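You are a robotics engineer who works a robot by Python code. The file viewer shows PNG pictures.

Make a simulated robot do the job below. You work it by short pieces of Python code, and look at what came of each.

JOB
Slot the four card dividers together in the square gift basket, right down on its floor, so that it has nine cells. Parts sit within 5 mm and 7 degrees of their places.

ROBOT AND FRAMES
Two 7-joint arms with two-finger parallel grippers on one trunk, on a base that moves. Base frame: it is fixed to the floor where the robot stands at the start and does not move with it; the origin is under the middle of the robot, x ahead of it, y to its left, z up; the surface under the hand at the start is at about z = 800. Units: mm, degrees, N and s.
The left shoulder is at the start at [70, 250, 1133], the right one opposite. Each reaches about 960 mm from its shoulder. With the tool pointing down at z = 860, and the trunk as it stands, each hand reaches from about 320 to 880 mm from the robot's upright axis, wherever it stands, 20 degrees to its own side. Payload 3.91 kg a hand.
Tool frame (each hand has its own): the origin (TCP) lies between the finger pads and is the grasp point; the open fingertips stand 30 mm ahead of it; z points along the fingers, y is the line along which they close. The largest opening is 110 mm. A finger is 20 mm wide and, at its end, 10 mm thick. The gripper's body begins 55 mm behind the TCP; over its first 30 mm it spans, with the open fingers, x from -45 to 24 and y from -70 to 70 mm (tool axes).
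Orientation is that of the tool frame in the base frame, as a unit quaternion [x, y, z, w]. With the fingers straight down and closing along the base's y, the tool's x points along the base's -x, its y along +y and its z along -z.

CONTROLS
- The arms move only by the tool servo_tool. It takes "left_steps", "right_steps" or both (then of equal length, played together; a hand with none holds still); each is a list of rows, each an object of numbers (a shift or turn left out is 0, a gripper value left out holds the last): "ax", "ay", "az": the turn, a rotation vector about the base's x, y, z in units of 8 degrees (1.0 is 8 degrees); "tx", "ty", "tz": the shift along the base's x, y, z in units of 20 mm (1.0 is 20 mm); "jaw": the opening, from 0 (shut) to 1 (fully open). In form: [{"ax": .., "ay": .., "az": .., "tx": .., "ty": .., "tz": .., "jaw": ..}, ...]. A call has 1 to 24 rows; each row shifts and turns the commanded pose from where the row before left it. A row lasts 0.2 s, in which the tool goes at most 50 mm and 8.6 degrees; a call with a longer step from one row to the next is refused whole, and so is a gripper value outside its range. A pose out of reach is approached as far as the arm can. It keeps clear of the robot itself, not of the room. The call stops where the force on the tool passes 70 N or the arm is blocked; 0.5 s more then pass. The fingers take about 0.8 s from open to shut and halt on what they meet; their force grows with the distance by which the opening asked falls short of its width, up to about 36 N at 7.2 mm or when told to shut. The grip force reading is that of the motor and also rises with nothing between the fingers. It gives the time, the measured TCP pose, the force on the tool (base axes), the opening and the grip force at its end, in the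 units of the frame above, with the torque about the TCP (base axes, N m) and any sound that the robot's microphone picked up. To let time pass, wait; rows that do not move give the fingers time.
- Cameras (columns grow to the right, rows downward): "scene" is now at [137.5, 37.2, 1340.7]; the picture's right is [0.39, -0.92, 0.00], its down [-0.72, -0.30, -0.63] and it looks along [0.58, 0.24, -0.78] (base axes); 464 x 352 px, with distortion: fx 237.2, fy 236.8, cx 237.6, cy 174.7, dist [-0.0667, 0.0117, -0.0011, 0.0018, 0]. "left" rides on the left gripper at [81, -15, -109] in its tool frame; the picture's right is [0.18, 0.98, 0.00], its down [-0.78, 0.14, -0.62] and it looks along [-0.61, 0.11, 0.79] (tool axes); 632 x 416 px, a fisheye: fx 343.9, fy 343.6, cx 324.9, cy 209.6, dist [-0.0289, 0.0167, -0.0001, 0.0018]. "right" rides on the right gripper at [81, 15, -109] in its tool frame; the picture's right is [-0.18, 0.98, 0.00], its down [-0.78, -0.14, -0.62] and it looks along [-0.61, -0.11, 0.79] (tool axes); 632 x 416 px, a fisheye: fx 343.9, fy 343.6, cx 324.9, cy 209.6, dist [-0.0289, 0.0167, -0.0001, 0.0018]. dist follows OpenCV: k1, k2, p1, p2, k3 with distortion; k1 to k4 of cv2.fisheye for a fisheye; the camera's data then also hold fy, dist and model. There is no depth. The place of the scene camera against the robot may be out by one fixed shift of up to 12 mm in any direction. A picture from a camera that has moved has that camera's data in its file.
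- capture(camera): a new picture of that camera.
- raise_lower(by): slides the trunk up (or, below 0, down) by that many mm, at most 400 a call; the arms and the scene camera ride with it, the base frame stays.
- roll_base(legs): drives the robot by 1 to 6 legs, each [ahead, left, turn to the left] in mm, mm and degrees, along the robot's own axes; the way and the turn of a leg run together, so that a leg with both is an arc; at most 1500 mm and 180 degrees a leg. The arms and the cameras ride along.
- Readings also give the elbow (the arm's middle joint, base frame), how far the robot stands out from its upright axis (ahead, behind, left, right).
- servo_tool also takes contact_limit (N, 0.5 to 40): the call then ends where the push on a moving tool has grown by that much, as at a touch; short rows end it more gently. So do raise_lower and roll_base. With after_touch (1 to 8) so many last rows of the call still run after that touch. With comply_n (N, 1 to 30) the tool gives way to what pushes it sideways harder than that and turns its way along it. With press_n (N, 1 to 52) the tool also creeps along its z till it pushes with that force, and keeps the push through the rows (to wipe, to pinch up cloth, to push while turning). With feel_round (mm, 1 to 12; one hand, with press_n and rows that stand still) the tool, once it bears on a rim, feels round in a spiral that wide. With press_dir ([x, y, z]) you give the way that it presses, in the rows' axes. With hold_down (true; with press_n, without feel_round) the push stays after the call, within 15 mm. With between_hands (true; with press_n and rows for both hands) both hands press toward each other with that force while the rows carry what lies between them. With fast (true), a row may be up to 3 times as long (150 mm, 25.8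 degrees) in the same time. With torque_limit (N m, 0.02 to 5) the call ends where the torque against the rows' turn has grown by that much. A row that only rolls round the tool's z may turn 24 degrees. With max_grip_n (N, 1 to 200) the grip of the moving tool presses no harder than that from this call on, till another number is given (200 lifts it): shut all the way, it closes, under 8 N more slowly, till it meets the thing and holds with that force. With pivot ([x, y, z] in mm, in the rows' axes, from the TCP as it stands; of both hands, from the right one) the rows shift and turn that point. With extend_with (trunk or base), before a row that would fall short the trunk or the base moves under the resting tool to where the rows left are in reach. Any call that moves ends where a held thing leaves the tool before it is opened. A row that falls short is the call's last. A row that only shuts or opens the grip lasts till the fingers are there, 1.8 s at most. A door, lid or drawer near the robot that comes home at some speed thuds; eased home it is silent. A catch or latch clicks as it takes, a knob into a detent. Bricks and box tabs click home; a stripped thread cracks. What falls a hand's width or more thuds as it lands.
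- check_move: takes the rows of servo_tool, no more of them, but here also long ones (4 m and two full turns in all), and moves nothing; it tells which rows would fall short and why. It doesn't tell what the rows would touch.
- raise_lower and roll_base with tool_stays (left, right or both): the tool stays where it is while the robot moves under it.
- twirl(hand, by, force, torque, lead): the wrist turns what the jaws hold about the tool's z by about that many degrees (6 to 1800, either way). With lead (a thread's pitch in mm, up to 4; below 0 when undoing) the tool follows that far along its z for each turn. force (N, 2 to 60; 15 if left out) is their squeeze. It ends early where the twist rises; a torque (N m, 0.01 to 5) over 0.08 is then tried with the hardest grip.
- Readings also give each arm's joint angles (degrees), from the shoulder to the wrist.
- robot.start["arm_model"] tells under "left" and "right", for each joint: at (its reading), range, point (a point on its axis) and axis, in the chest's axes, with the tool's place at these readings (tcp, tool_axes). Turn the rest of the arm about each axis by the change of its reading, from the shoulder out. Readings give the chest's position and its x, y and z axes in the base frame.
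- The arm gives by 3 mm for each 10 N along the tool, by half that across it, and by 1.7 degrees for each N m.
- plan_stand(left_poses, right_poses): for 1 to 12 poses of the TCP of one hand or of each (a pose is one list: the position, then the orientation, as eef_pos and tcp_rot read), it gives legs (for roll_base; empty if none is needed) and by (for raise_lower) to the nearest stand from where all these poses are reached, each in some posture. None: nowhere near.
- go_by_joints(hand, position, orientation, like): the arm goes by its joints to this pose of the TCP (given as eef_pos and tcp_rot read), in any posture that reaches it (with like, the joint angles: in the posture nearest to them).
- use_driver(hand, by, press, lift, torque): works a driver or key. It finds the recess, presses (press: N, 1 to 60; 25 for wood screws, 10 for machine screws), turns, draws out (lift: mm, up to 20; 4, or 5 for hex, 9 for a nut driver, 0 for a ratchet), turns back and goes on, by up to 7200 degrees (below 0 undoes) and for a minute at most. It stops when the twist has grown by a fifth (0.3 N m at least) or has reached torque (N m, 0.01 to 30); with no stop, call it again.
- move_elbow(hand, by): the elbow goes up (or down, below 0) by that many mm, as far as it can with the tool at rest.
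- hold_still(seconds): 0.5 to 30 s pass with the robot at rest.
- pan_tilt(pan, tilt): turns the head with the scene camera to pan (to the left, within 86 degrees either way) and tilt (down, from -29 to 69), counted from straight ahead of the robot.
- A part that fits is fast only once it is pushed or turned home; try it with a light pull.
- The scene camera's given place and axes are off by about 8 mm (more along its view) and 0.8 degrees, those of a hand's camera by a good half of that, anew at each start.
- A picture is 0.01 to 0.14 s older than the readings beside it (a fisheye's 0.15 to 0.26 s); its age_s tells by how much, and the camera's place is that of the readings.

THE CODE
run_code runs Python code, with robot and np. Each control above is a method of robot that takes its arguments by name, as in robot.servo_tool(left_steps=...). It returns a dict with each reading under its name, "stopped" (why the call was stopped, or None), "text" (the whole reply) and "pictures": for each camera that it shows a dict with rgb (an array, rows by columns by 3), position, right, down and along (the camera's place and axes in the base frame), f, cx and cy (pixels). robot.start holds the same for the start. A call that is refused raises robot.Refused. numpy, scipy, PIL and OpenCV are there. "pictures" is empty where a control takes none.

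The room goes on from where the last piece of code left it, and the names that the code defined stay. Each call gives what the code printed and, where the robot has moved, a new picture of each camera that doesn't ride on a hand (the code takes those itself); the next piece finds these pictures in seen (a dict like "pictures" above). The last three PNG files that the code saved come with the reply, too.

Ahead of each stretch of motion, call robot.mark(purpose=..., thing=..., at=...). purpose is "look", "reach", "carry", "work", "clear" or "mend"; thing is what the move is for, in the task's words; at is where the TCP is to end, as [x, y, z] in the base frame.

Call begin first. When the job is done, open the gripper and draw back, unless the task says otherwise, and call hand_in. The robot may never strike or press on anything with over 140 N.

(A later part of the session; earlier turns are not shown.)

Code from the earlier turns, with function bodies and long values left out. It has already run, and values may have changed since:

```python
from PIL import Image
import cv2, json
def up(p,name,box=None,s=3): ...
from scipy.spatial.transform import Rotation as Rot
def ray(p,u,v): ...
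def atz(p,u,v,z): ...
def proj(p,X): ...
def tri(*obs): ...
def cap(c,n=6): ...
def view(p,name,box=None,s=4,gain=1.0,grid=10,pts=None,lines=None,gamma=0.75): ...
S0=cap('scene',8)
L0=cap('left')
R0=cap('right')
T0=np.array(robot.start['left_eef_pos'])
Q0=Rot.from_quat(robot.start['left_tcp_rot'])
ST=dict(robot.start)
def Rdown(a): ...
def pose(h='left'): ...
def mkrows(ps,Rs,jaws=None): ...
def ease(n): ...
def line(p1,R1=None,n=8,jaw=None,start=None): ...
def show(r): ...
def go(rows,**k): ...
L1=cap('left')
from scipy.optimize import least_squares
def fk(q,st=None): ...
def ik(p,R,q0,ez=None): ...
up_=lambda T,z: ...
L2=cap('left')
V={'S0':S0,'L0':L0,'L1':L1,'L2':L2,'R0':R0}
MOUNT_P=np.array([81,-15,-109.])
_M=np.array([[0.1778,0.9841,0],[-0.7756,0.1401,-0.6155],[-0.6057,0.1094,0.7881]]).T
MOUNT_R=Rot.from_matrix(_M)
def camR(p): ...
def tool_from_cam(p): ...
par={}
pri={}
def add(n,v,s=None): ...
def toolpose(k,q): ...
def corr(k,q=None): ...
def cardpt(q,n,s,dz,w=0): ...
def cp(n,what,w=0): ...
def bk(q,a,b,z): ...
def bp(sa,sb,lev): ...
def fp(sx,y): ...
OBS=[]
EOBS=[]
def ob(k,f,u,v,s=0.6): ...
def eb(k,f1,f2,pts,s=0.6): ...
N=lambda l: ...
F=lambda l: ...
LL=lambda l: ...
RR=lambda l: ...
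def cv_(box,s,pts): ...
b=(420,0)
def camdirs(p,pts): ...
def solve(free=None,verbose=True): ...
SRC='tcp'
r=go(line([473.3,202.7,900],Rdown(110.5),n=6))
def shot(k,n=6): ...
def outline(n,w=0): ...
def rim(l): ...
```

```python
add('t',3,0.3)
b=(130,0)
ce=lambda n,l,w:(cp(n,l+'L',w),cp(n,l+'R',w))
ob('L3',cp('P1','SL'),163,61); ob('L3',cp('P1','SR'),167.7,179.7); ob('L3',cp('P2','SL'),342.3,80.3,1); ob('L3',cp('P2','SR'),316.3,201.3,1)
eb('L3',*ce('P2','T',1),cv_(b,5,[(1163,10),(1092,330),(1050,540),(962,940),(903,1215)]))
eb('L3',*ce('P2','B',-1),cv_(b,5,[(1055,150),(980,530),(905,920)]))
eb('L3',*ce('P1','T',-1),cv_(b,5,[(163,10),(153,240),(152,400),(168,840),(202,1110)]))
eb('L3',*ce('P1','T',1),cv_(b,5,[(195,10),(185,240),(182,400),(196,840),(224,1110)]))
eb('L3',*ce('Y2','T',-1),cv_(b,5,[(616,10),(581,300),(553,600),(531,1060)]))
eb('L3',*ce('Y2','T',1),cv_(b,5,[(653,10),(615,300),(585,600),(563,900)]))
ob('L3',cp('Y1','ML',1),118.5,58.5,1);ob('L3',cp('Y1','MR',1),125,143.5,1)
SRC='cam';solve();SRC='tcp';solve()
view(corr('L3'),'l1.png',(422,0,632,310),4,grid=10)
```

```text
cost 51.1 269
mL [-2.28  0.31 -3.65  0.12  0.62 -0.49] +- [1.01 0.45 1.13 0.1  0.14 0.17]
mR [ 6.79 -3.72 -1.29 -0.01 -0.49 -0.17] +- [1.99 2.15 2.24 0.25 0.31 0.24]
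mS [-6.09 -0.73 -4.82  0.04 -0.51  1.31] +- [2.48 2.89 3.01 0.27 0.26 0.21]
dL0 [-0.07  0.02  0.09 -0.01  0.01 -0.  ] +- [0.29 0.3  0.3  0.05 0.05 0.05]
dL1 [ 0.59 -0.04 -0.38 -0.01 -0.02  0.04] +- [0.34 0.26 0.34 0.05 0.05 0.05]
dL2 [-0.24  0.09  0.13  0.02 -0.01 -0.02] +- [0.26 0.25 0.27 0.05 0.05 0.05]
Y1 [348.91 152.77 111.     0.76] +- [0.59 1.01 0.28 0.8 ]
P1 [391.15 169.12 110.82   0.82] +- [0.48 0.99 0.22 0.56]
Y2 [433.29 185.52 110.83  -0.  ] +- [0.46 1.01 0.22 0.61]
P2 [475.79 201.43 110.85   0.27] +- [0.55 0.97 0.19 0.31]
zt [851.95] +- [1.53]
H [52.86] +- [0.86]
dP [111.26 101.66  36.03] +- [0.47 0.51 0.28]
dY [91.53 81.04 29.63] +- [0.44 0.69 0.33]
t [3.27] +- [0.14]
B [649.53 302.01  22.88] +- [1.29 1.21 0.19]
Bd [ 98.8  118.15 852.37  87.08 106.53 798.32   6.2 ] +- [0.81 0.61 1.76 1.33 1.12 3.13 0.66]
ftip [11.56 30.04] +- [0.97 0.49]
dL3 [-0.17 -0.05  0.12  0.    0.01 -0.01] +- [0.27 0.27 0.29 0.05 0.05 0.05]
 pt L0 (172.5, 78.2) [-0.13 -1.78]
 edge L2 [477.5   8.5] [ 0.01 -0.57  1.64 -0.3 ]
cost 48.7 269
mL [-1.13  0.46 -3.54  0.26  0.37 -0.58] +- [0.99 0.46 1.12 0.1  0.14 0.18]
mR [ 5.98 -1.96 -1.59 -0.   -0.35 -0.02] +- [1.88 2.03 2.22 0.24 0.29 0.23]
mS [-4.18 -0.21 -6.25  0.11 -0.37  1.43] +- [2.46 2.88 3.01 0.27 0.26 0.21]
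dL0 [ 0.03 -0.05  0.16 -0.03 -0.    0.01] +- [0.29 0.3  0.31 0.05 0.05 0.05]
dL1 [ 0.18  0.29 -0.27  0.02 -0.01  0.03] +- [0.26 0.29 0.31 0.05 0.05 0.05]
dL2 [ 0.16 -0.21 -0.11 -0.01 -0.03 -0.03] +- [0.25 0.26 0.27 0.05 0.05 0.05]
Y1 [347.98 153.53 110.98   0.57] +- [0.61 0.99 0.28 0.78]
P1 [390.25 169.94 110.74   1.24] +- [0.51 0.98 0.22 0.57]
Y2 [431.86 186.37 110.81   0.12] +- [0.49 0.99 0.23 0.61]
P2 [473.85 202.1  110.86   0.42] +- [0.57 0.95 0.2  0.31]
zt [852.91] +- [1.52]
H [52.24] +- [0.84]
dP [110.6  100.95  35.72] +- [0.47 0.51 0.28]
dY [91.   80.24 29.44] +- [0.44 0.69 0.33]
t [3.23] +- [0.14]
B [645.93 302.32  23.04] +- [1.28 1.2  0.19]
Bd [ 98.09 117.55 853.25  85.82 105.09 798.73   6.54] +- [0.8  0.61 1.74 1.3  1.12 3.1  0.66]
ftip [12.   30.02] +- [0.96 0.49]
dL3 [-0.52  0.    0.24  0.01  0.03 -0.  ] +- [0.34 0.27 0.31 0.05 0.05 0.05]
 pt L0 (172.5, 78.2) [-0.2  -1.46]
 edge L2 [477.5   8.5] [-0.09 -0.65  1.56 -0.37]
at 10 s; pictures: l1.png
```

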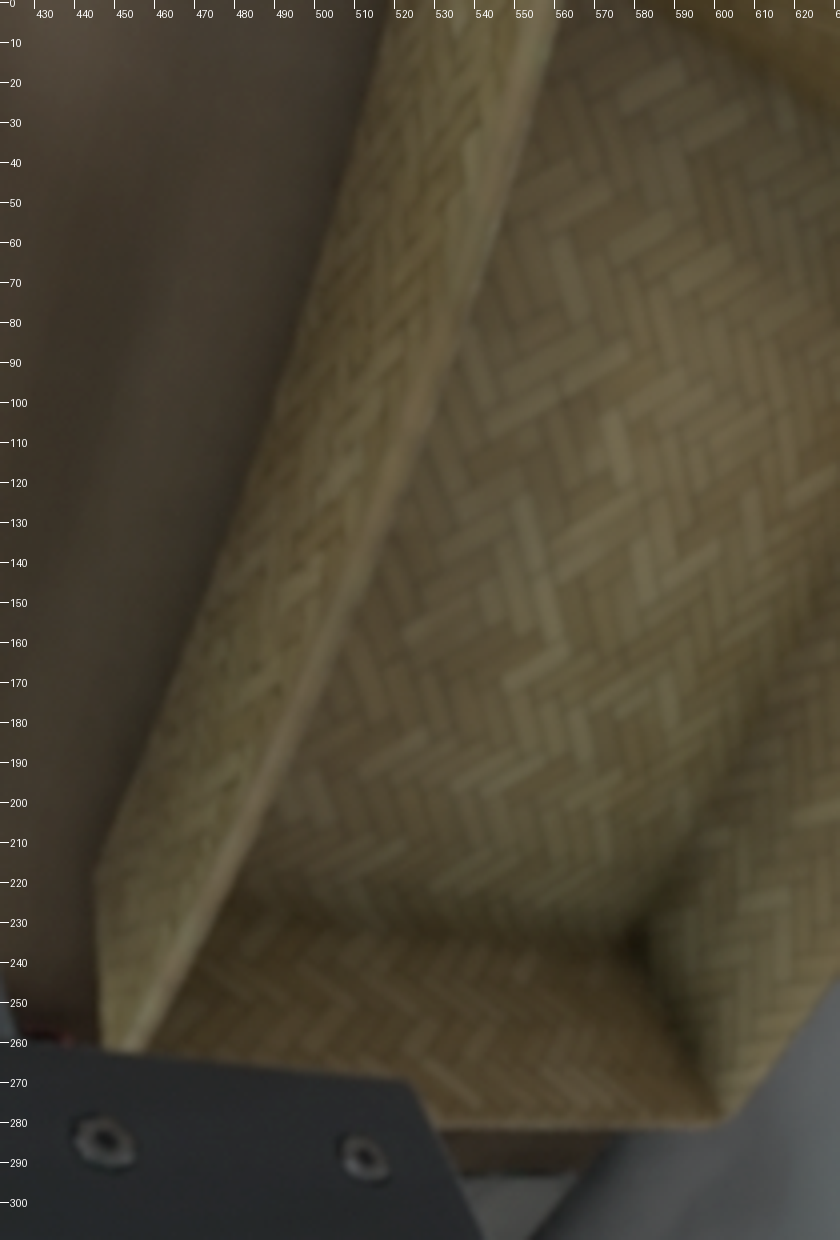

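```python
b=(422,0)
eb('L3',*N('i'),cv_(b,4,[(556,20),(468,300),(362,600),(145,1040)]))
eb('L3',*N('b'),cv_(b,4,[(385,20),(250,470),(105,850)]))
eb('L3',*RR('o'),cv_(b,4,[(455,1130),(700,1131)]));eb('L3',*F('o'),cv_(b,4,[(740,1110),(835,985)]))
rows=line([474.4,201.8,858],Rdown(110.85),n=5,jaw=0.18)
r=go(rows)
shot('L4',3)
view(corr('L4'),'l.png',None,2,grid=20,lines=[outline(n,1) for n in ('Y1','P1','Y2','P2')]+[rim('o'),rim('i')])
```

```text
stop None | t 11.5 pos [472.9 202.6 858.4] head 110.94 zaxis(deg) [ 0.03 -0.16] F [0.4, 0.1, 0.2] M [0.01, 0.02, -0.02] w 20.0 gf 0.0
L4 cam-implied tool minus reading [ 2.5  -1.38  2.26] [-0.17 -0.04 -0.08]
at 11 s; pictures: scene, l.png
```

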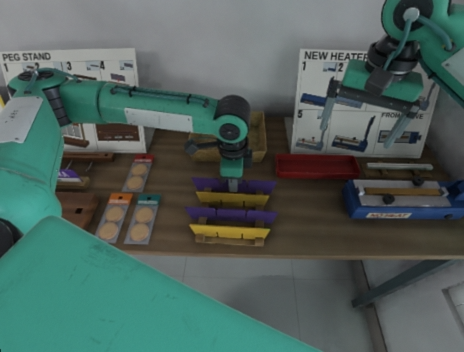

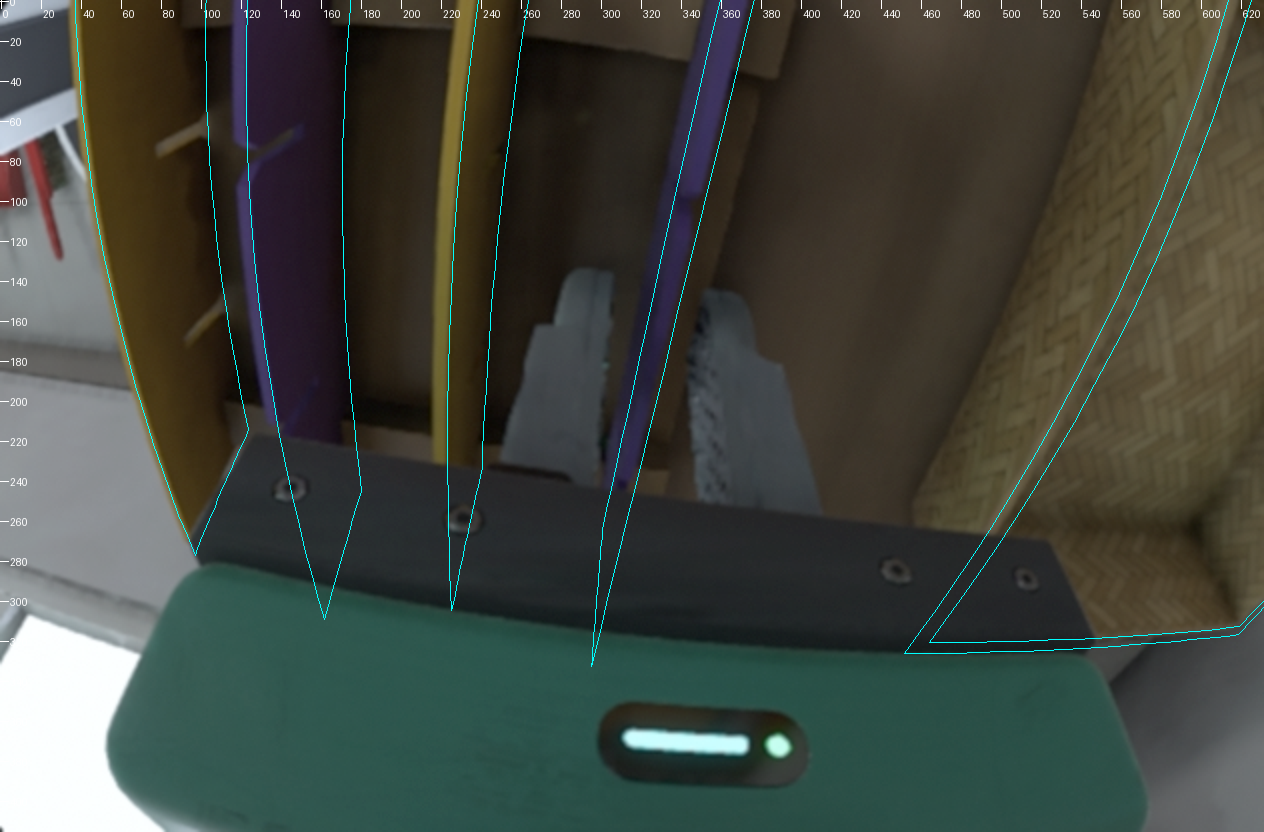

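```python
# reconstruct the commanded pose since the joint move
cp_=np.array([462,246,985.]); cR=Rdown(109.4); V['L2']['cmd']=(cp_.copy(),cR)
cp_=cp_+np.array([473.3,202.7,900])-V['L2']['tcp'][0]; cR=Rdown(110.5)*V['L2']['tcp'][1].inv()*cR; V['L3']['cmd']=(cp_.copy(),cR)
cp_=cp_+np.array([474.4,201.8,858])-V['L3']['tcp'][0]; cR=Rdown(110.85)*V['L3']['tcp'][1].inv()*cR; V['L4']['cmd']=(cp_.copy(),cR)
def ang(R):
    M=R.as_matrix(); return np.array([np.degrees(np.arctan2(M[1,0],M[0,0]))%360,*np.degrees(M[:2,2])])
for k in ('L2','L3','L4'):
    p=V[k]; c=tool_from_cam(p); print(k,'cmd',p['cmd'][0],ang(p['cmd'][1]),'read',p['tcp'][0],ang(p['tcp'][1]),'cam',c[0],ang(c[1]))
    if 'q' in p: f=fk(p['q']); print('    fk',f[0],ang(f[1]))
r=go([{'jaw':0}],max_grip_n=20); print(r['text'])
shot('L5',4)
view(corr('L4'),'l.png',(60,0,400,260),4,grid=10)
view(corr('L5'),'l1.png',(60,0,400,260),4,grid=10)
```

```text
L2 cmd [462. 246. 985.] [109.4   0.    0. ] read [462.5 247.1 985.3] [109.38  -0.19   0.13] cam [464.36 246.93 985.65] [109.34  -0.17  -0.06]
L3 cmd [472.8 201.6 899.7] [110.52   0.19  -0.13] read [473.3 200.7 899. ] [110.36  -0.09   0.07] cam [474.01 201.5  900.44] [110.48  -0.04   0.02]
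    fk [468.71 198.82 901.93] [110.4    0.3    0.16]
L4 cmd [473.9 202.7 858.7] [111.01   0.29  -0.19] read [472.9 202.6 858.4] [110.94   0.03  -0.16] cam [475.4  201.22 860.66] [110.86   0.07  -0.33]
    fk [470.14 199.74 862.38] [110.84   0.4   -0.24]
stop None | t 12.4 pos [472.7 203.1 858.5] head 110.78 zaxis(deg) [ 0.44 -0.17] F [0.6, 0.1, 0.6] M [-0.04, -0.02, 0.0] w 1.9 gf 35.8
clock: 12.4
left_eef_pos: [472.7, 203.1, 858.5]
left_tcp_rot: [0.568, 0.823, 0.001, 0.004]
left_contact_force: [0.6, 0.1, 0.6]
left_mean force: [-0.17, 0.0, -0.15]
left_moment: [-0.04, -0.02, 0.0]
left_gripper_width: 1.9
left_finger_force: 35.8
left_joint angles: [79.9, 50.6, -91.9, 122.0, 78.9, -84.9, 2.8]
left_elbow: [333.2, 548.6, 1086.6]
right_eef_pos: [539.9, -25.5, 1065.4]
right_tcp_rot: [0.001, 1.0, -0.001, -0.001]
right_contact_force: [-0.8, 0.4, 0.0]
right_mean force: [-0.17, -0.29, 0.19]
right_moment: [0.01, -0.04, -0.02]
right_gripper_width: 110.0
right_finger_force: 0.1
right_joint angles: [84.7, 17.7, -64.5, 99.0, -91.6, 114.4, -100.2]
right_elbow: [454.7, -355.8, 1108.4]
left joints allow a turn about the tool's z of: [170.0, -170.0]
trunk travel left (down, up): [-568.0, 372.0]
robot x, y, heading: [1.7, -0.8, -0.3]
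stands out: [586.0, 290.0, 617.0, 428.0]
chest position: [3.4, 0.2, 1133.7]
chest axes: [[1.0, 0.0, -0.004], [0.0, 1.0, -0.0008], [0.004, 0.0008, 1.0]]
head pan, tilt: [22.9, 51.0]
L5 cam-implied tool minus reading [3.27 0.08 1.39] [ 0.04 -0.    0.05]
at 12 s; pictures: scene, l.png, l1.png
```

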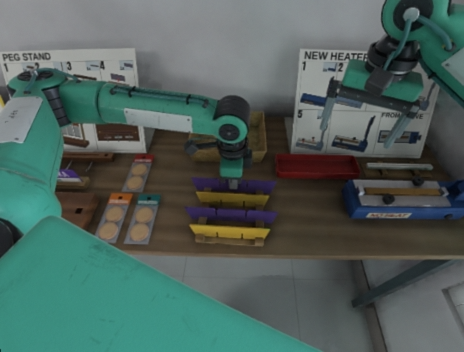

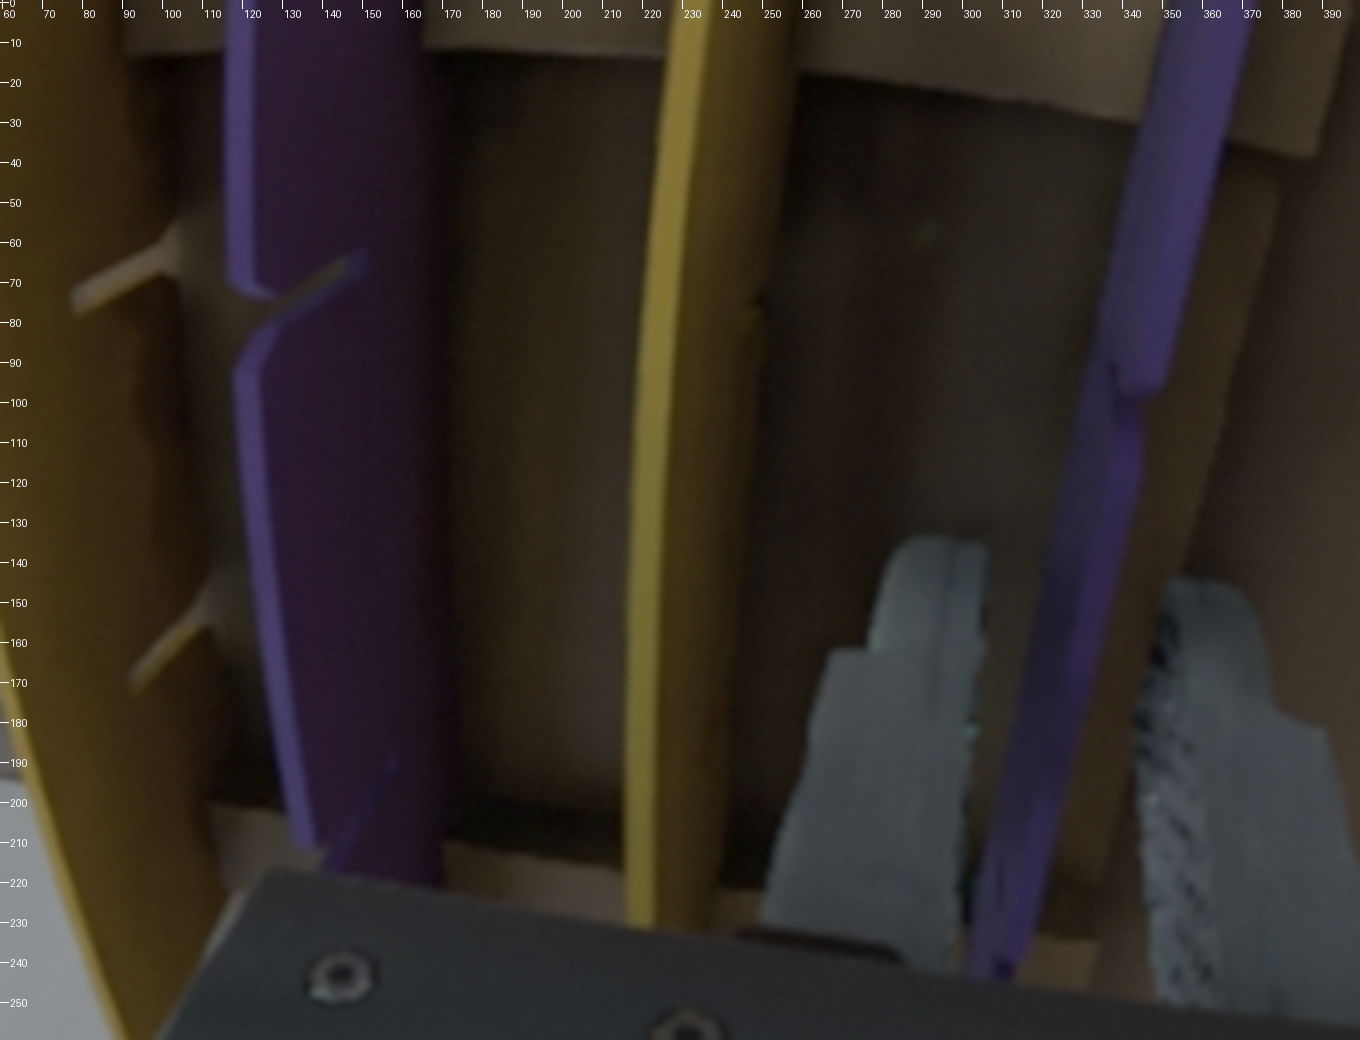

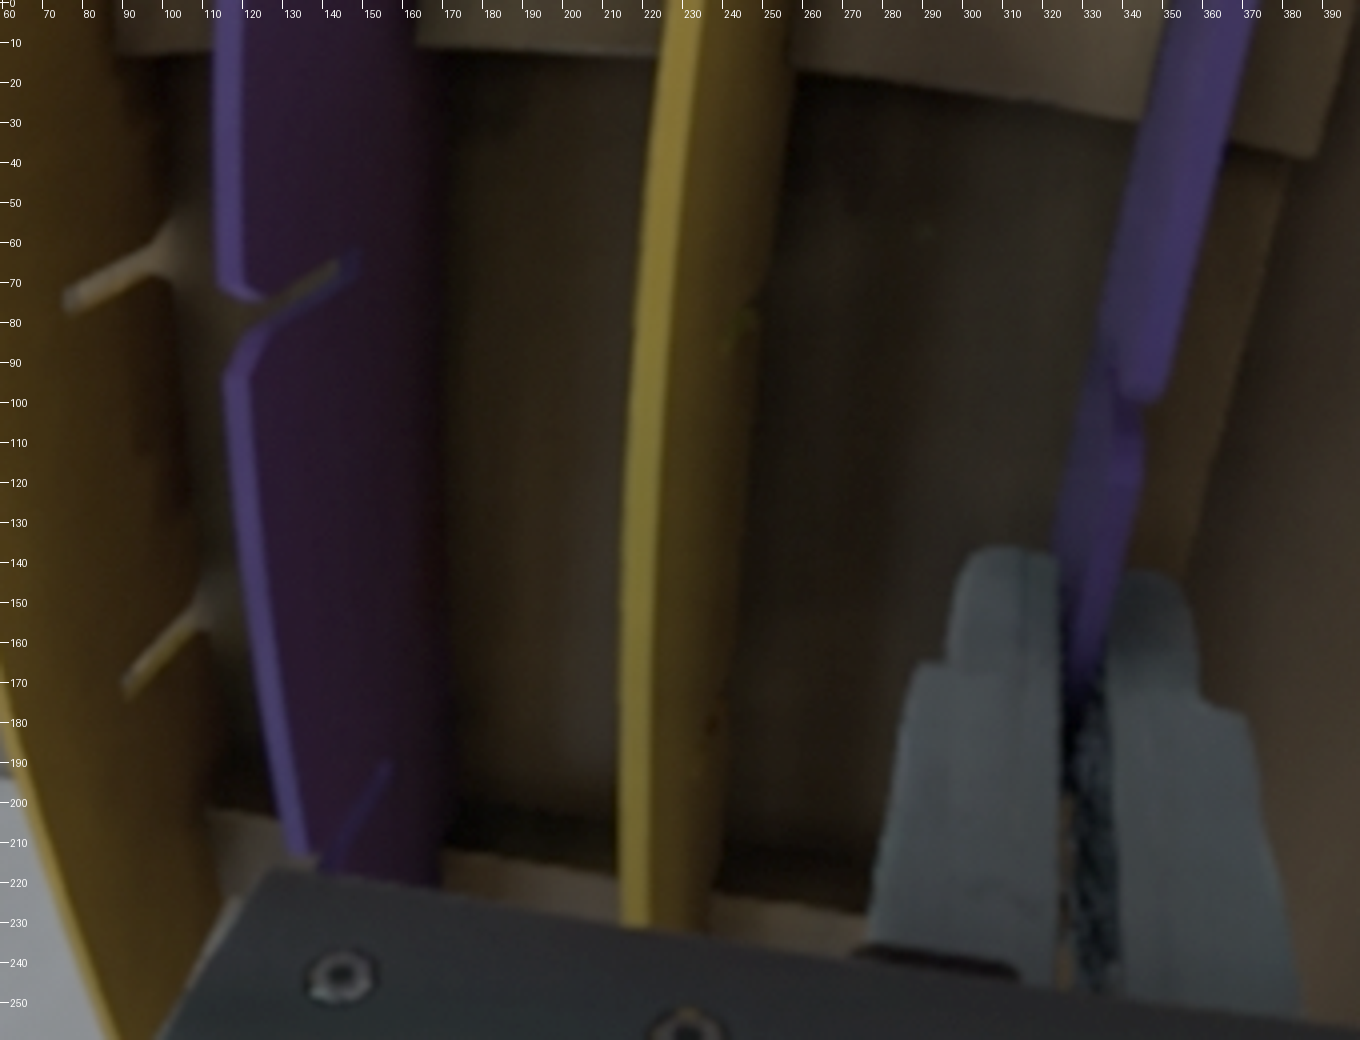

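```python
CMD=[cp_.copy(),cR]; V['L5']['cmd']=(cp_.copy(),cR)
def go(rows,**k):
    r=robot.servo_tool(left_steps=rows,**k); ST.update(r)
    for w in rows:
        CMD[0]=CMD[0]+20*np.array([w.get(a,0) for a in ('tx','ty','tz')]); CMD[1]=Rot.from_rotvec(np.radians(8*np.array([w.get(a,0.) for a in ('ax','ay','az')])))*CMD[1]
    show(r); print('   cmd',CMD[0],ang(CMD[1]),'meanF',r.get('left_mean force'),[ (k,v) for k,v in r.items() if 'sound' in k or 'heard' in k]); return r
def shot(k,n=5):
    p=cap('left',n); p['tcp']=pose(); p['q']=ST['left_joint angles']; p['cmd']=(CMD[0].copy(),CMD[1]); V[k]=p; add('d'+k,np.zeros(6),[.5,.5,.5,.08,.08,.08])
    t,R=tool_from_cam(p); print(k,'cam-implied',t,ang(R)); return p
CAMB=np.array([1.5,-0.2,1.5])
def toolpose(k,q):
    p=V[k]
    if 'avg' not in p:
        t,R=tool_from_cam(p); src=[(t-CAMB,R),p['tcp']]+([p['cmd']] if 'cmd' in p else [])
        p['avg']=(np.mean([s[0] for s in src],0),Rot.concatenate([s[1] for s in src]).mean())
    t,R=p['avg']; d=q.get('d'+k,np.zeros(6)); return t+d[:3],Rot.from_rotvec(np.radians(d[3:]))*R
for k in ('L0','L1','L2','L3','L4','L5'): add('d'+k,np.zeros(6),[.5,.5,.5,.08,.08,.08])
def path(wps,R1=None,n=12,rad=30,jaw=None,rs=(0.15,0.9),js=0):
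    W=[CMD[0]]+[np.array(w,float) for w in wps]; pts=[W[0]]
    for i in range(1,len(W)-1):
        a=W[i-1]-W[i];b=W[i+1]-W[i];la,lb=np.linalg.norm(a),np.linalg.norm(b)
        A_=W[i]+a/la*min(rad,la*0.5);B_=W[i]+b/lb*min(rad,lb*0.5)
        pts+=[(1-t)**2*A_+2*t*(1-t)*W[i]+t*t*B_ for t in np.linspace(0,1,12)]
    pts=np.array(pts+[W[-1]]); s=np.r_[0,np.cumsum(np.linalg.norm(np.diff(pts,axis=0),axis=1))]; s/=max(s[-1],1e-9)
    e=ease(n); ps=[np.array([np.interp(k,s,pts[:,j]) for j in range(3)]) for k in e]
    R1=CMD[1] if R1 is None else R1; w=(R1*CMD[1].inv()).as_rotvec()
    t=np.linspace(0,1,n+1); t0,t1=np.interp(rs,e,t)
    Rs=[Rot.from_rotvec(w*np.clip((k-t0)/(t1-t0),0,1))*CMD[1] for k in t]
    return mkrows(ps,Rs,[jaw if k>=js else None for k in e])
def to(p,R=None,n=4,jaw=None): return line(p,R,n,jaw,start=tuple(CMD))
tg=bk(par,29.4,0,925); print(tg)
robot.mark(purpose='carry',thing='first purple card divider',at=[float(tg[0]),float(tg[1]),858])
r=go(path([[CMD[0][0],CMD[0][1],938],[tg[0]-8,tg[1]-4,938],[tg[0],tg[1],922]],Rdown(113.0),n=14,rs=(0.25,0.9))+[{},{}])
shot('L6')
view(corr('L6'),'l.png',None,2,grid=20,lines=[rim('o'),rim('i')])
view(corr('L6'),'l1.png',(60,0,632,300),3,grid=20)
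```

```text
[672.98 313.83 925.  ]
stop None | t 15.7 pos [674.7 313.8 921.4] head 112.84 zaxis(deg) [-0.19 -0.29] F [0.6, 0.6, -1.0] M [0.02, 0.01, -0.04] w 2.1 gf 22.8
   cmd [672.98 313.83 922.  ] [113.   0.  -0.] meanF [-0.03, 0.14, -0.3] []
L6 cam-implied [674.94 315.36 923.82] [112.88  -0.25  -0.18]
at 16 s; pictures: scene, l.png, l1.png
```

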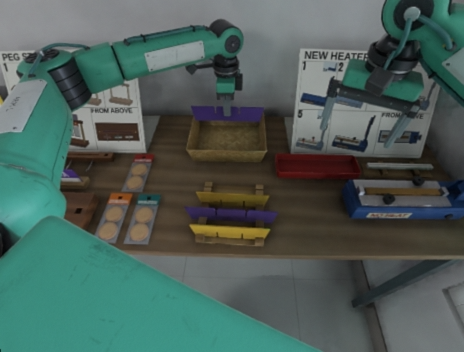

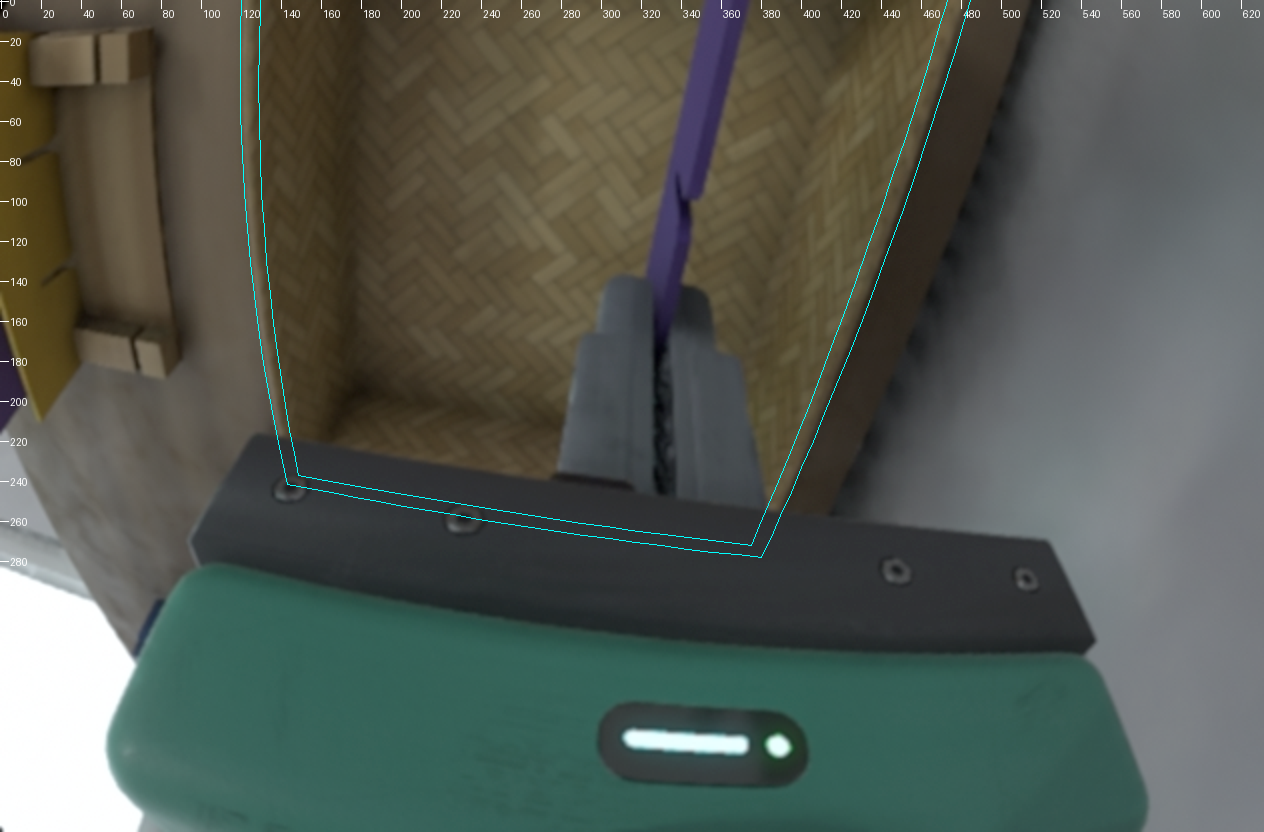

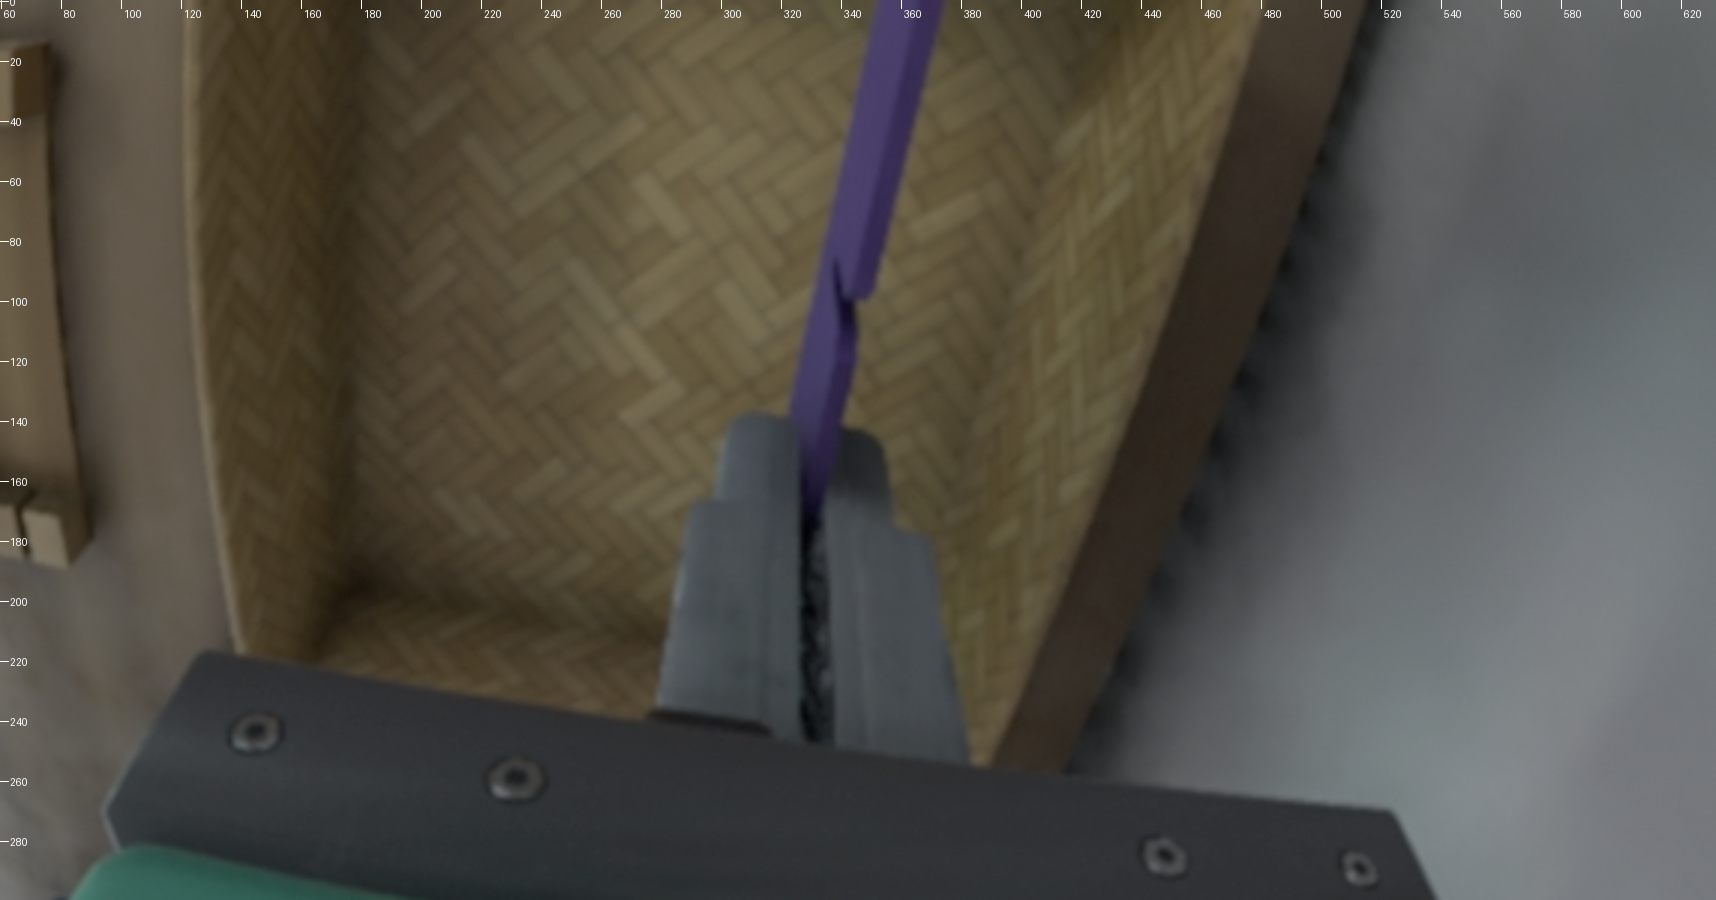

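```python
from scipy.ndimage import map_coordinates, gaussian_filter, gaussian_filter1d
def snap(k,pts,w=2.5,n=None):
    # refine a polyline of rough edge points to the strongest colour step
    pts=np.array(pts,float); im=gaussian_filter(V[k]['rgb'].astype(float),(0.5,0.5,0)); out=[]
    for i,p in enumerate(pts):
        t=pts[min(i+1,len(pts)-1)]-pts[max(i-1,0)]; t/=np.linalg.norm(t); nn=np.array([-t[1],t[0]])
        a=np.arange(-w-2,w+2.01,0.1); b=np.arange(-4,4.1,1)
        G=p+a[:,None,None]*nn+b[None,:,None]*t
        prof=np.stack([map_coordinates(im[...,c],[G[...,1],G[...,0]],order=3,mode='nearest').mean(1) for c in range(3)],1)
        g=np.linalg.norm(gaussian_filter1d(prof,5,axis=0,order=1),axis=1); g[np.abs(a)>w]=0
        out.append(p+a[g.argmax()]*nn)
    return np.array(out)
b=(60,0)
for f,pts in [(N('o'),[(186,20),(184,200),(201,420),(233,635)]),(F('o'),[(1254,20),(1198,230),(1105,500),(998,745)])]:
    q=snap('L6',cv_(b,3,pts)); print(q-np.array(cv_(b,3,pts))); eb('L6',*f,q,.4)
add('hold',[0,5.5,0],[3,3,0.3])  # card centre along tool x, top edge along tool z, pitch
def hp(s,dz,w,h='hold'):
    def f(q,c):
        s_=s(q) if callable(s) else s
        return c['tool'][0]+c['tool'][1].apply([q[h][0]+s_,w*q['t'][0]/2,q[h][1]+dz*q['H'][0]+s_*np.radians(q[h][2])])
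    return f
eb('L6',hp(100,0,1),hp(-100,0,1),snap('L6',cv_(b,3,[(942,20),(910,150),(880,270),(847,395)])),.4)
eb('L6',hp(100,1,-1),hp(-100,1,-1),snap('L6',cv_(b,3,[(875,20),(846,150),(820,270),(793,395)])),.4)
# L4
ob('L4',cp('P1','SL'),119.5,81); ob('L4',cp('P1','ML',1),151,64,1); ob('L4',cp('Y1','ML',1),77.3,75.3);ob('L4',cp('Y1','MR',1),91.8,170.5)
eb('L4',*ce('P2','T',1),snap('L4',cv_(b,4,[(1250,20),(1210,190),(1172,350),(1100,640),(1035,920)])))
eb('L4',*ce('P2','B',-1),snap('L4',cv_(b,4,[(1130,170),(1060,510),(990,860)])))
eb('L4',*ce('P1','T',-1),snap('L4',cv_(b,4,[(227,20),(226,260),(235,400),(290,810)])))
eb('L4',*ce('P1','T',1),snap('L4',cv_(b,4,[(255,20),(254,260),(262,400),(312,810)])))
eb('L4',*ce('Y2','T',-1),snap('L4',cv_(b,4,[(670,20),(645,300),(629,600),(625,900)])))
eb('L4',*ce('Y2','T',1),snap('L4',cv_(b,4,[(708,20),(680,300),(661,600),(653,900)])))
add('zf',803,5)
solve()
def rect(k,z=None,res=0.5,ext=(110,130)):
    z=par['zf'][0] if z is None else z
    a=np.arange(ext[0],-ext[0]-1e-6,-res); b=np.arange(ext[1],-ext[1]-1e-6,-res); Aa,Bb=np.meshgrid(a,b,indexing='ij')
    X=bk(par,Aa.ravel(),Bb.ravel(),np.full(Aa.size,z)).T; uv=proj(corr(k),X).reshape(*Aa.shape,2).astype(np.float32)
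    return cv2.remap(V[k]['rgb'],uv[...,0],uv[...,1],cv2.INTER_CUBIC),uv,a,b
ims=[rect(k)[0] for k in ('L1','L2','L3','L6','L0','R0')]
Image.fromarray((((np.vstack([np.hstack(ims[:3]),np.hstack(ims[3:])])/255.)**0.7)*255).astype(np.uint8)).save('rect.png')
```

```text
[[-0.5  -0.01]
 [ 0.3  -0.01]
 [-0.2   0.02]
 [-0.3   0.04]]
[[ 1.93  0.52]
 [-0.86 -0.27]
 [-1.86 -0.72]
 [-0.09 -0.04]]
cost 64.0 350
mL [-2.61  0.41 -4.08  0.29  0.67 -0.5 ] +- [0.92 0.35 1.12 0.08 0.11 0.13]
mR [ 5.74 -2.31 -3.31 -0.04 -0.34 -0.09] +- [1.82 1.87 2.35 0.25 0.28 0.21]
mS [-5.25  0.45 -5.66 -0.01 -0.31  1.34] +- [2.25 2.88 2.95 0.26 0.25 0.18]
dL0 [-0.16  0.11  0.01  0.01  0.03 -0.  ] +- [0.46 0.48 0.47 0.07 0.08 0.07]
dL1 [ 0.37 -0.03 -1.04 -0.02  0.01  0.07] +- [0.38 0.37 0.54 0.07 0.07 0.08]
dL2 [-0.18  0.09 -0.56 -0.02  0.01 -0.05] +- [0.33 0.36 0.42 0.07 0.07 0.06]
Y1 [347.04 153.1  110.95   0.98] +- [0.61 0.91 0.25 0.76]
P1 [389.23 169.41 110.82   0.83] +- [0.52 0.88 0.18 0.53]
Y2 [431.33 185.85 110.86   0.22] +- [0.48 0.91 0.17 0.6 ]
P2 [473.63 201.63 110.86   0.28] +- [0.49 0.86 0.15 0.22]
zt [851.96] +- [1.34]
H [52.36] +- [0.73]
dP [110.8  101.26  35.97] +- [0.41 0.46 0.24]
dY [91.11 80.65 29.44] +- [0.39 0.66 0.23]
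t [3.15] +- [0.09]
B [645.63 301.53  22.93] +- [0.67 1.   0.15]
Bd [ 97.81 117.53 852.01  85.83 105.75 797.19   5.96] +- [0.43 0.41 1.34 1.02 0.86 2.36 0.57]
ftip [11.21 30.  ] +- [0.96 0.49]
dL3 [-0.78  0.44  0.8   0.08 -0.01 -0.03] +- [0.32 0.39 0.4  0.08 0.07 0.06]
dL4 [ 0.18 -0.87  0.67 -0.02  0.01  0.02] +- [0.32 0.43 0.43 0.08 0.08 0.07]
dL5 [ 0.  0.  0.  0. -0. -0.] +- [0.5  0.5  0.5  0.08 0.08 0.08]
dL6 [ 0.36  0.15  0.13  0.   -0.02 -0.01] +- [0.5  0.5  0.45 0.08 0.08 0.07]
hold [-0.    5.32 -0.05] +- [3.   1.84 0.3 ]
zf [803.] +- [5.]
 pt L0 (172.5, 78.2) [-0.17 -1.53]
 edge L2 [477.5   8.5] [-0.51 -0.97  1.34 -0.47]
 edge L1 [425.1 119.5] [-1.29  0.01]
at 16 s; pictures: rect.png
```

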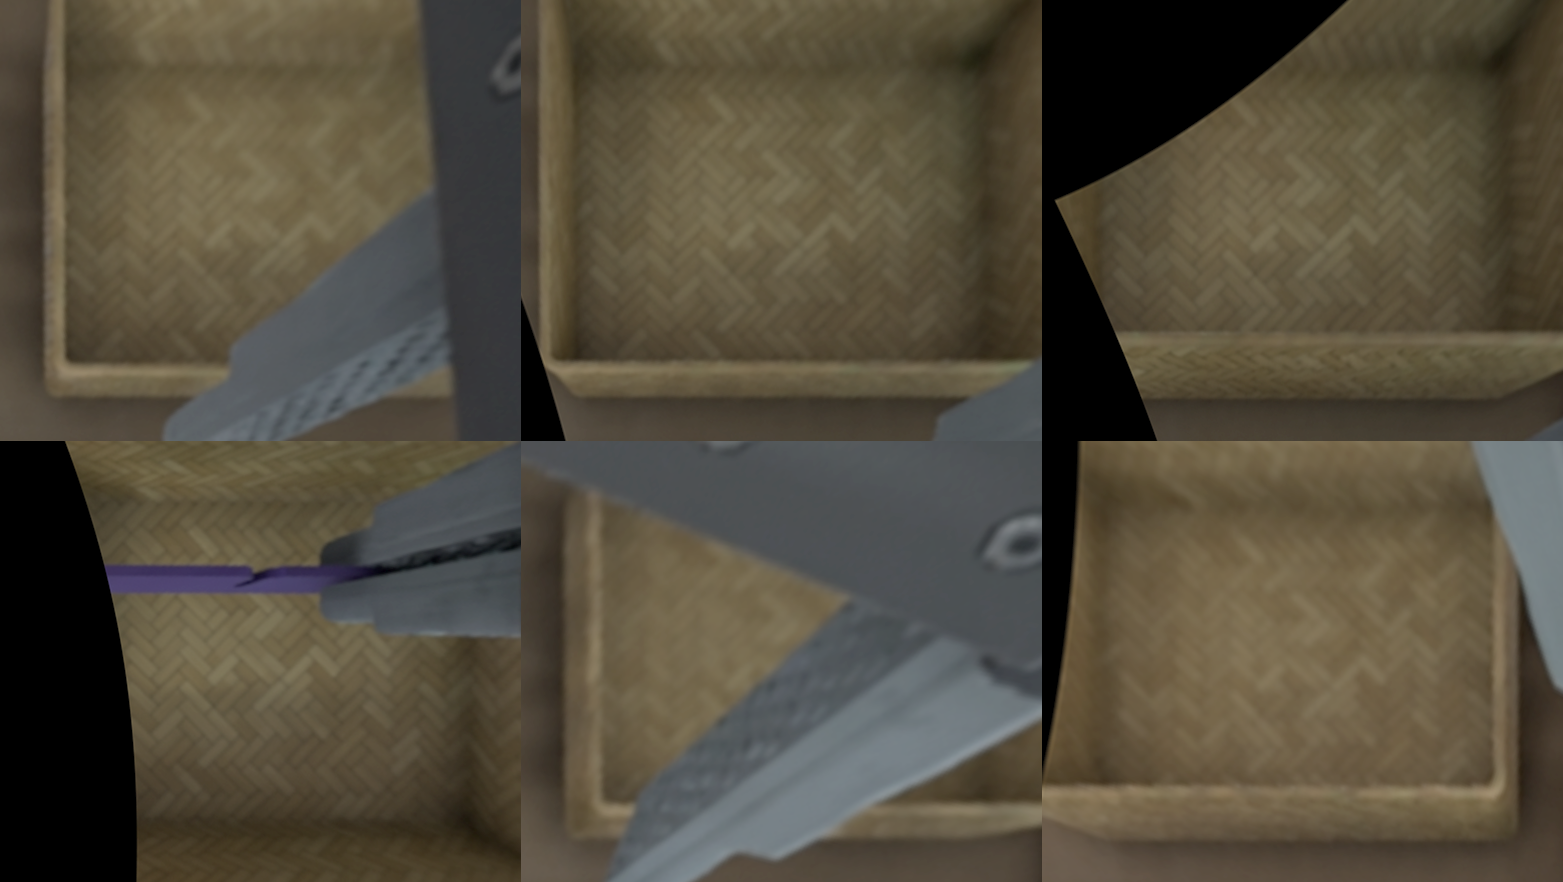

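```python
MOBS={}
def hpf(im):
    g=np.log(im.astype(float).mean(2)+5); return (gaussian_filter(g,1.2)-gaussian_filter(g,7)).astype(np.float32)
def okmask(im):
    f=im.astype(float)+1; return (f[...,0]>f[...,2]*1.15)&(f[...,0]<f[...,2]*2.3)&(f[...,0]>20)
def match(k,ref='L2',h=18,sr=9,thr=0.7,step=14,excl=None):
    A_,uvA,a,b=rect(ref); B_,uvB,_,_=rect(k); ha,hb=hpf(A_),hpf(B_); ma,mb=okmask(A_),okmask(B_); out=[];sh=[]
    for aa in np.arange(-63,64,step):
        for bb in np.arange(-84,85,step):
            if excl and excl(aa,bb): continue
            i=np.abs(a-aa).argmin();j=np.abs(b-bb).argmin()
            if ma[i-h-4:i+h+5,j-h-4:j+h+5].mean()<0.99 or mb[i-h-6:i+h+7,j-h-6:j+h+7].mean()<0.99: continue
            c=cv2.matchTemplate(hb[i-h-sr:i+h+sr+1,j-h-sr:j+h+sr+1],ha[i-h:i+h+1,j-h:j+h+1],cv2.TM_CCOEFF_NORMED)
            y,x=np.unravel_index(c.argmax(),c.shape)
            if c.max()<thr or min(x,y)==0 or max(x,y)==2*sr: continue
            dy=y-sr+0.5*(c[y-1,x]-c[y+1,x])/(c[y-1,x]-2*c[y,x]+c[y+1,x]); dx=x-sr+0.5*(c[y,x-1]-c[y,x+1])/(c[y,x-1]-2*c[y,x]+c[y,x+1])
            out.append([*uvA[i,j],*[map_coordinates(uvB[...,m],[[i+dy],[j+dx]],order=1)[0] for m in (0,1)]]); sh.append((-dy/2,-dx/2))
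    out=np.array(out); print(k,ref,len(out),np.mean(sh,0) if len(out) else '',np.std(sh,0) if len(out) else '')
    if len(out)>2: MOBS[(k,ref)]=(camdirs(V[ref],out[:,:2]),out[:,2:])
def solve(free=None,verbose=True,only=None):
    names=free or list(par); x0=np.concatenate([par[n] for n in names])
    O=[o for o in OBS if only is None or o[0] in only]; E_=[o for o in EOBS if only is None or o[0] in only]; M_={k:v for k,v in MOBS.items() if only is None or k[0] in only}
    dirs=[camdirs(V[e[0]],e[3]) for e in E_]; ks={o[0] for o in O}|{e[0] for e in E_}|{a for k in M_ for a in k}
    def un(x):
        q=dict(par);i=0
        for n in names: q[n]=x[i:i+len(par[n])];i+=len(par[n])
        return q
    def res(x,parts=False):
        q=un(x); C={k:corr(k,q) for k in ks}
        r1=[(proj(C[k],f(q,C[k]))[0]-(u,v))/s for k,f,u,v,s in O]; r2=[]; r4=[]
        for (k,f1,f2,pts,s),d in zip(E_,dirs):
            c=C[k]; n=np.cross(f1(q,c)-c['position'],f2(q,c)-c['position']); n/=np.linalg.norm(n)
            r2.append(d@np.array([c['right']@n,c['down']@n,c['along']@n])*c['f']/s)
        for (k,ref),(d,uv) in M_.items():
            c=C[ref]; D=d@np.array([c['right'],c['down'],c['along']]); X=c['position']+D*((q['zf'][0]-c['position'][2])/D[:,2])[:,None]
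            r4.append(((proj(C[k],X)-uv)/0.5).ravel())
        r3=[(q[n]-pri[n][0])/pri[n][1] for n in names if n in pri]
        if parts: return r1,r2,r4
        return np.concatenate(r1+r2+r3+r4)
    s=least_squares(res,x0,loss='soft_l1',f_scale=2,x_scale='jac',max_nfev=15); q=un(s.x); sd=un(np.sqrt(np.diag(np.linalg.pinv(s.jac.T@s.jac))))
    r1,r2,r4=res(s.x,True)
    par.update({n:q[n].copy() for n in names}); print('cost',round(s.cost,1),len(s.fun))
    if verbose:
        for n in names: print(n,par[n],'+-',sd[n])
        for o,r in zip(O,r1):
            if np.abs(r).max()>2: print(' pt',o[0],o[2:4],r*o[4])
        for o,r in zip(E_,r2):
            if np.abs(r).max()>2: print(' edge',o[0],o[3][0],r*o[4])
        print(' match rms',{k:round(float(np.sqrt(np.mean(r**2))*.5),2) for k,r in zip(M_,r4)})
for k in ('L1','L3','L6','R0'): match(k)
match('L6','L3')
solve()
t,R=toolpose('L6',par); print(t,ang(R))
def tob(X):
    x,y,h=par['B'];c,s=np.cos(np.radians(h)),np.sin(np.radians(h)); d=np.array(X)[:2]-(x,y); return np.array([d[0]*c+d[1]*s,-d[0]*s+d[1]*c,X[2]])
print(tob(t))
V['S1']=cap('scene',8)
view(corr('S1'),'s.png',(180,85,280,170),10)
view(corr('L6'),'l.png',(300,50,390,150),10)
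```

```text
L1 L2 87 [0.22 0.77] [0.38 0.23]
L3 L2 88 [-1.5  -0.79] [0.25 0.33]
L6 L2 60 [ 3.33 -1.36] [0.18 0.14]
R0 L2 71 [-0.59 -3.97] [0.27 0.15]
L6 L3 0  
cost 96.2 962
mL [-2.52  0.2  -4.26  0.21  0.63 -0.45] +- [0.85 0.33 1.11 0.08 0.08 0.1 ]
mR [ 5.92 -2.85 -2.97  0.   -0.35 -0.13] +- [1.35 1.33 1.89 0.16 0.17 0.13]
mS [-5.88  0.65 -5.65 -0.   -0.38  1.27] +- [2.17 2.81 2.89 0.26 0.24 0.17]
dL0 [-0.05  0.02  0.25 -0.03 -0.   -0.  ] +- [0.45 0.47 0.48 0.07 0.07 0.07]
dL1 [ 0.53  0.12 -0.96 -0.05  0.03  0.07] +- [0.36 0.35 0.48 0.07 0.06 0.05]
dL2 [-0.32 -0.26 -0.42  0.01 -0.05 -0.07] +- [0.3  0.33 0.37 0.06 0.06 0.05]
Y1 [347.1  153.15 110.88   0.94] +- [0.59 0.87 0.23 0.75]
P1 [389.2  169.38 110.76   0.68] +- [0.5  0.83 0.15 0.51]
Y2 [431.34 185.73 110.82   0.01] +- [0.47 0.85 0.15 0.59]
P2 [473.71 201.45 110.83   0.21] +- [0.47 0.78 0.13 0.22]
zt [852.33] +- [1.31]
H [52.31] +- [0.71]
dP [110.83 101.26  36.02] +- [0.37 0.43 0.23]
dY [91.07 80.71 29.43] +- [0.37 0.64 0.23]
t [3.14] +- [0.09]
B [645.82 301.17  22.89] +- [0.61 0.86 0.12]
Bd [ 97.1  117.23 853.05  85.9  105.97 798.14   5.08] +- [0.33 0.37 1.27 0.94 0.79 2.2  0.45]
ftip [11.1  29.97] +- [0.94 0.49]
dL3 [-0.77  0.53  1.12  0.07 -0.03 -0.01] +- [0.3  0.34 0.4  0.07 0.06 0.05]
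dL4 [ 0.29 -0.87  0.93 -0.02  0.01  0.03] +- [0.31 0.4  0.45 0.08 0.08 0.07]
dL5 [ 0.  0.  0. -0.  0.  0.] +- [0.5  0.5  0.5  0.08 0.08 0.08]
dL6 [ 0.12  0.39 -0.51  0.04 -0.   -0.04] +- [0.43 0.41 0.42 0.07 0.08 0.06]
hold [ 0.    5.59 -0.06] +- [3.   1.81 0.3 ]
zf [799.4] +- [1.27]
 pt L0 (172.5, 78.2) [-0.2  -1.67]
 edge L2 [477.5   8.5] [-0.38 -0.83  1.47 -0.35]
 edge L1 [425.1 119.5] [-1.3  -0.02]
 edge L3 [560.5   4.5] [ 0.61  1.31 -0.29  1.17]
 match rms {('L1', 'L2'): 0.24, ('L3', 'L2'): 0.08, ('L6', 'L2'): 0.14, ('R0', 'L2'): 0.08}
[673.83 314.78 921.4 ] [112.87  -0.14  -0.12]
[ 31.1    1.65 921.4 ]
at 16 s; pictures: s.png, l.png
```

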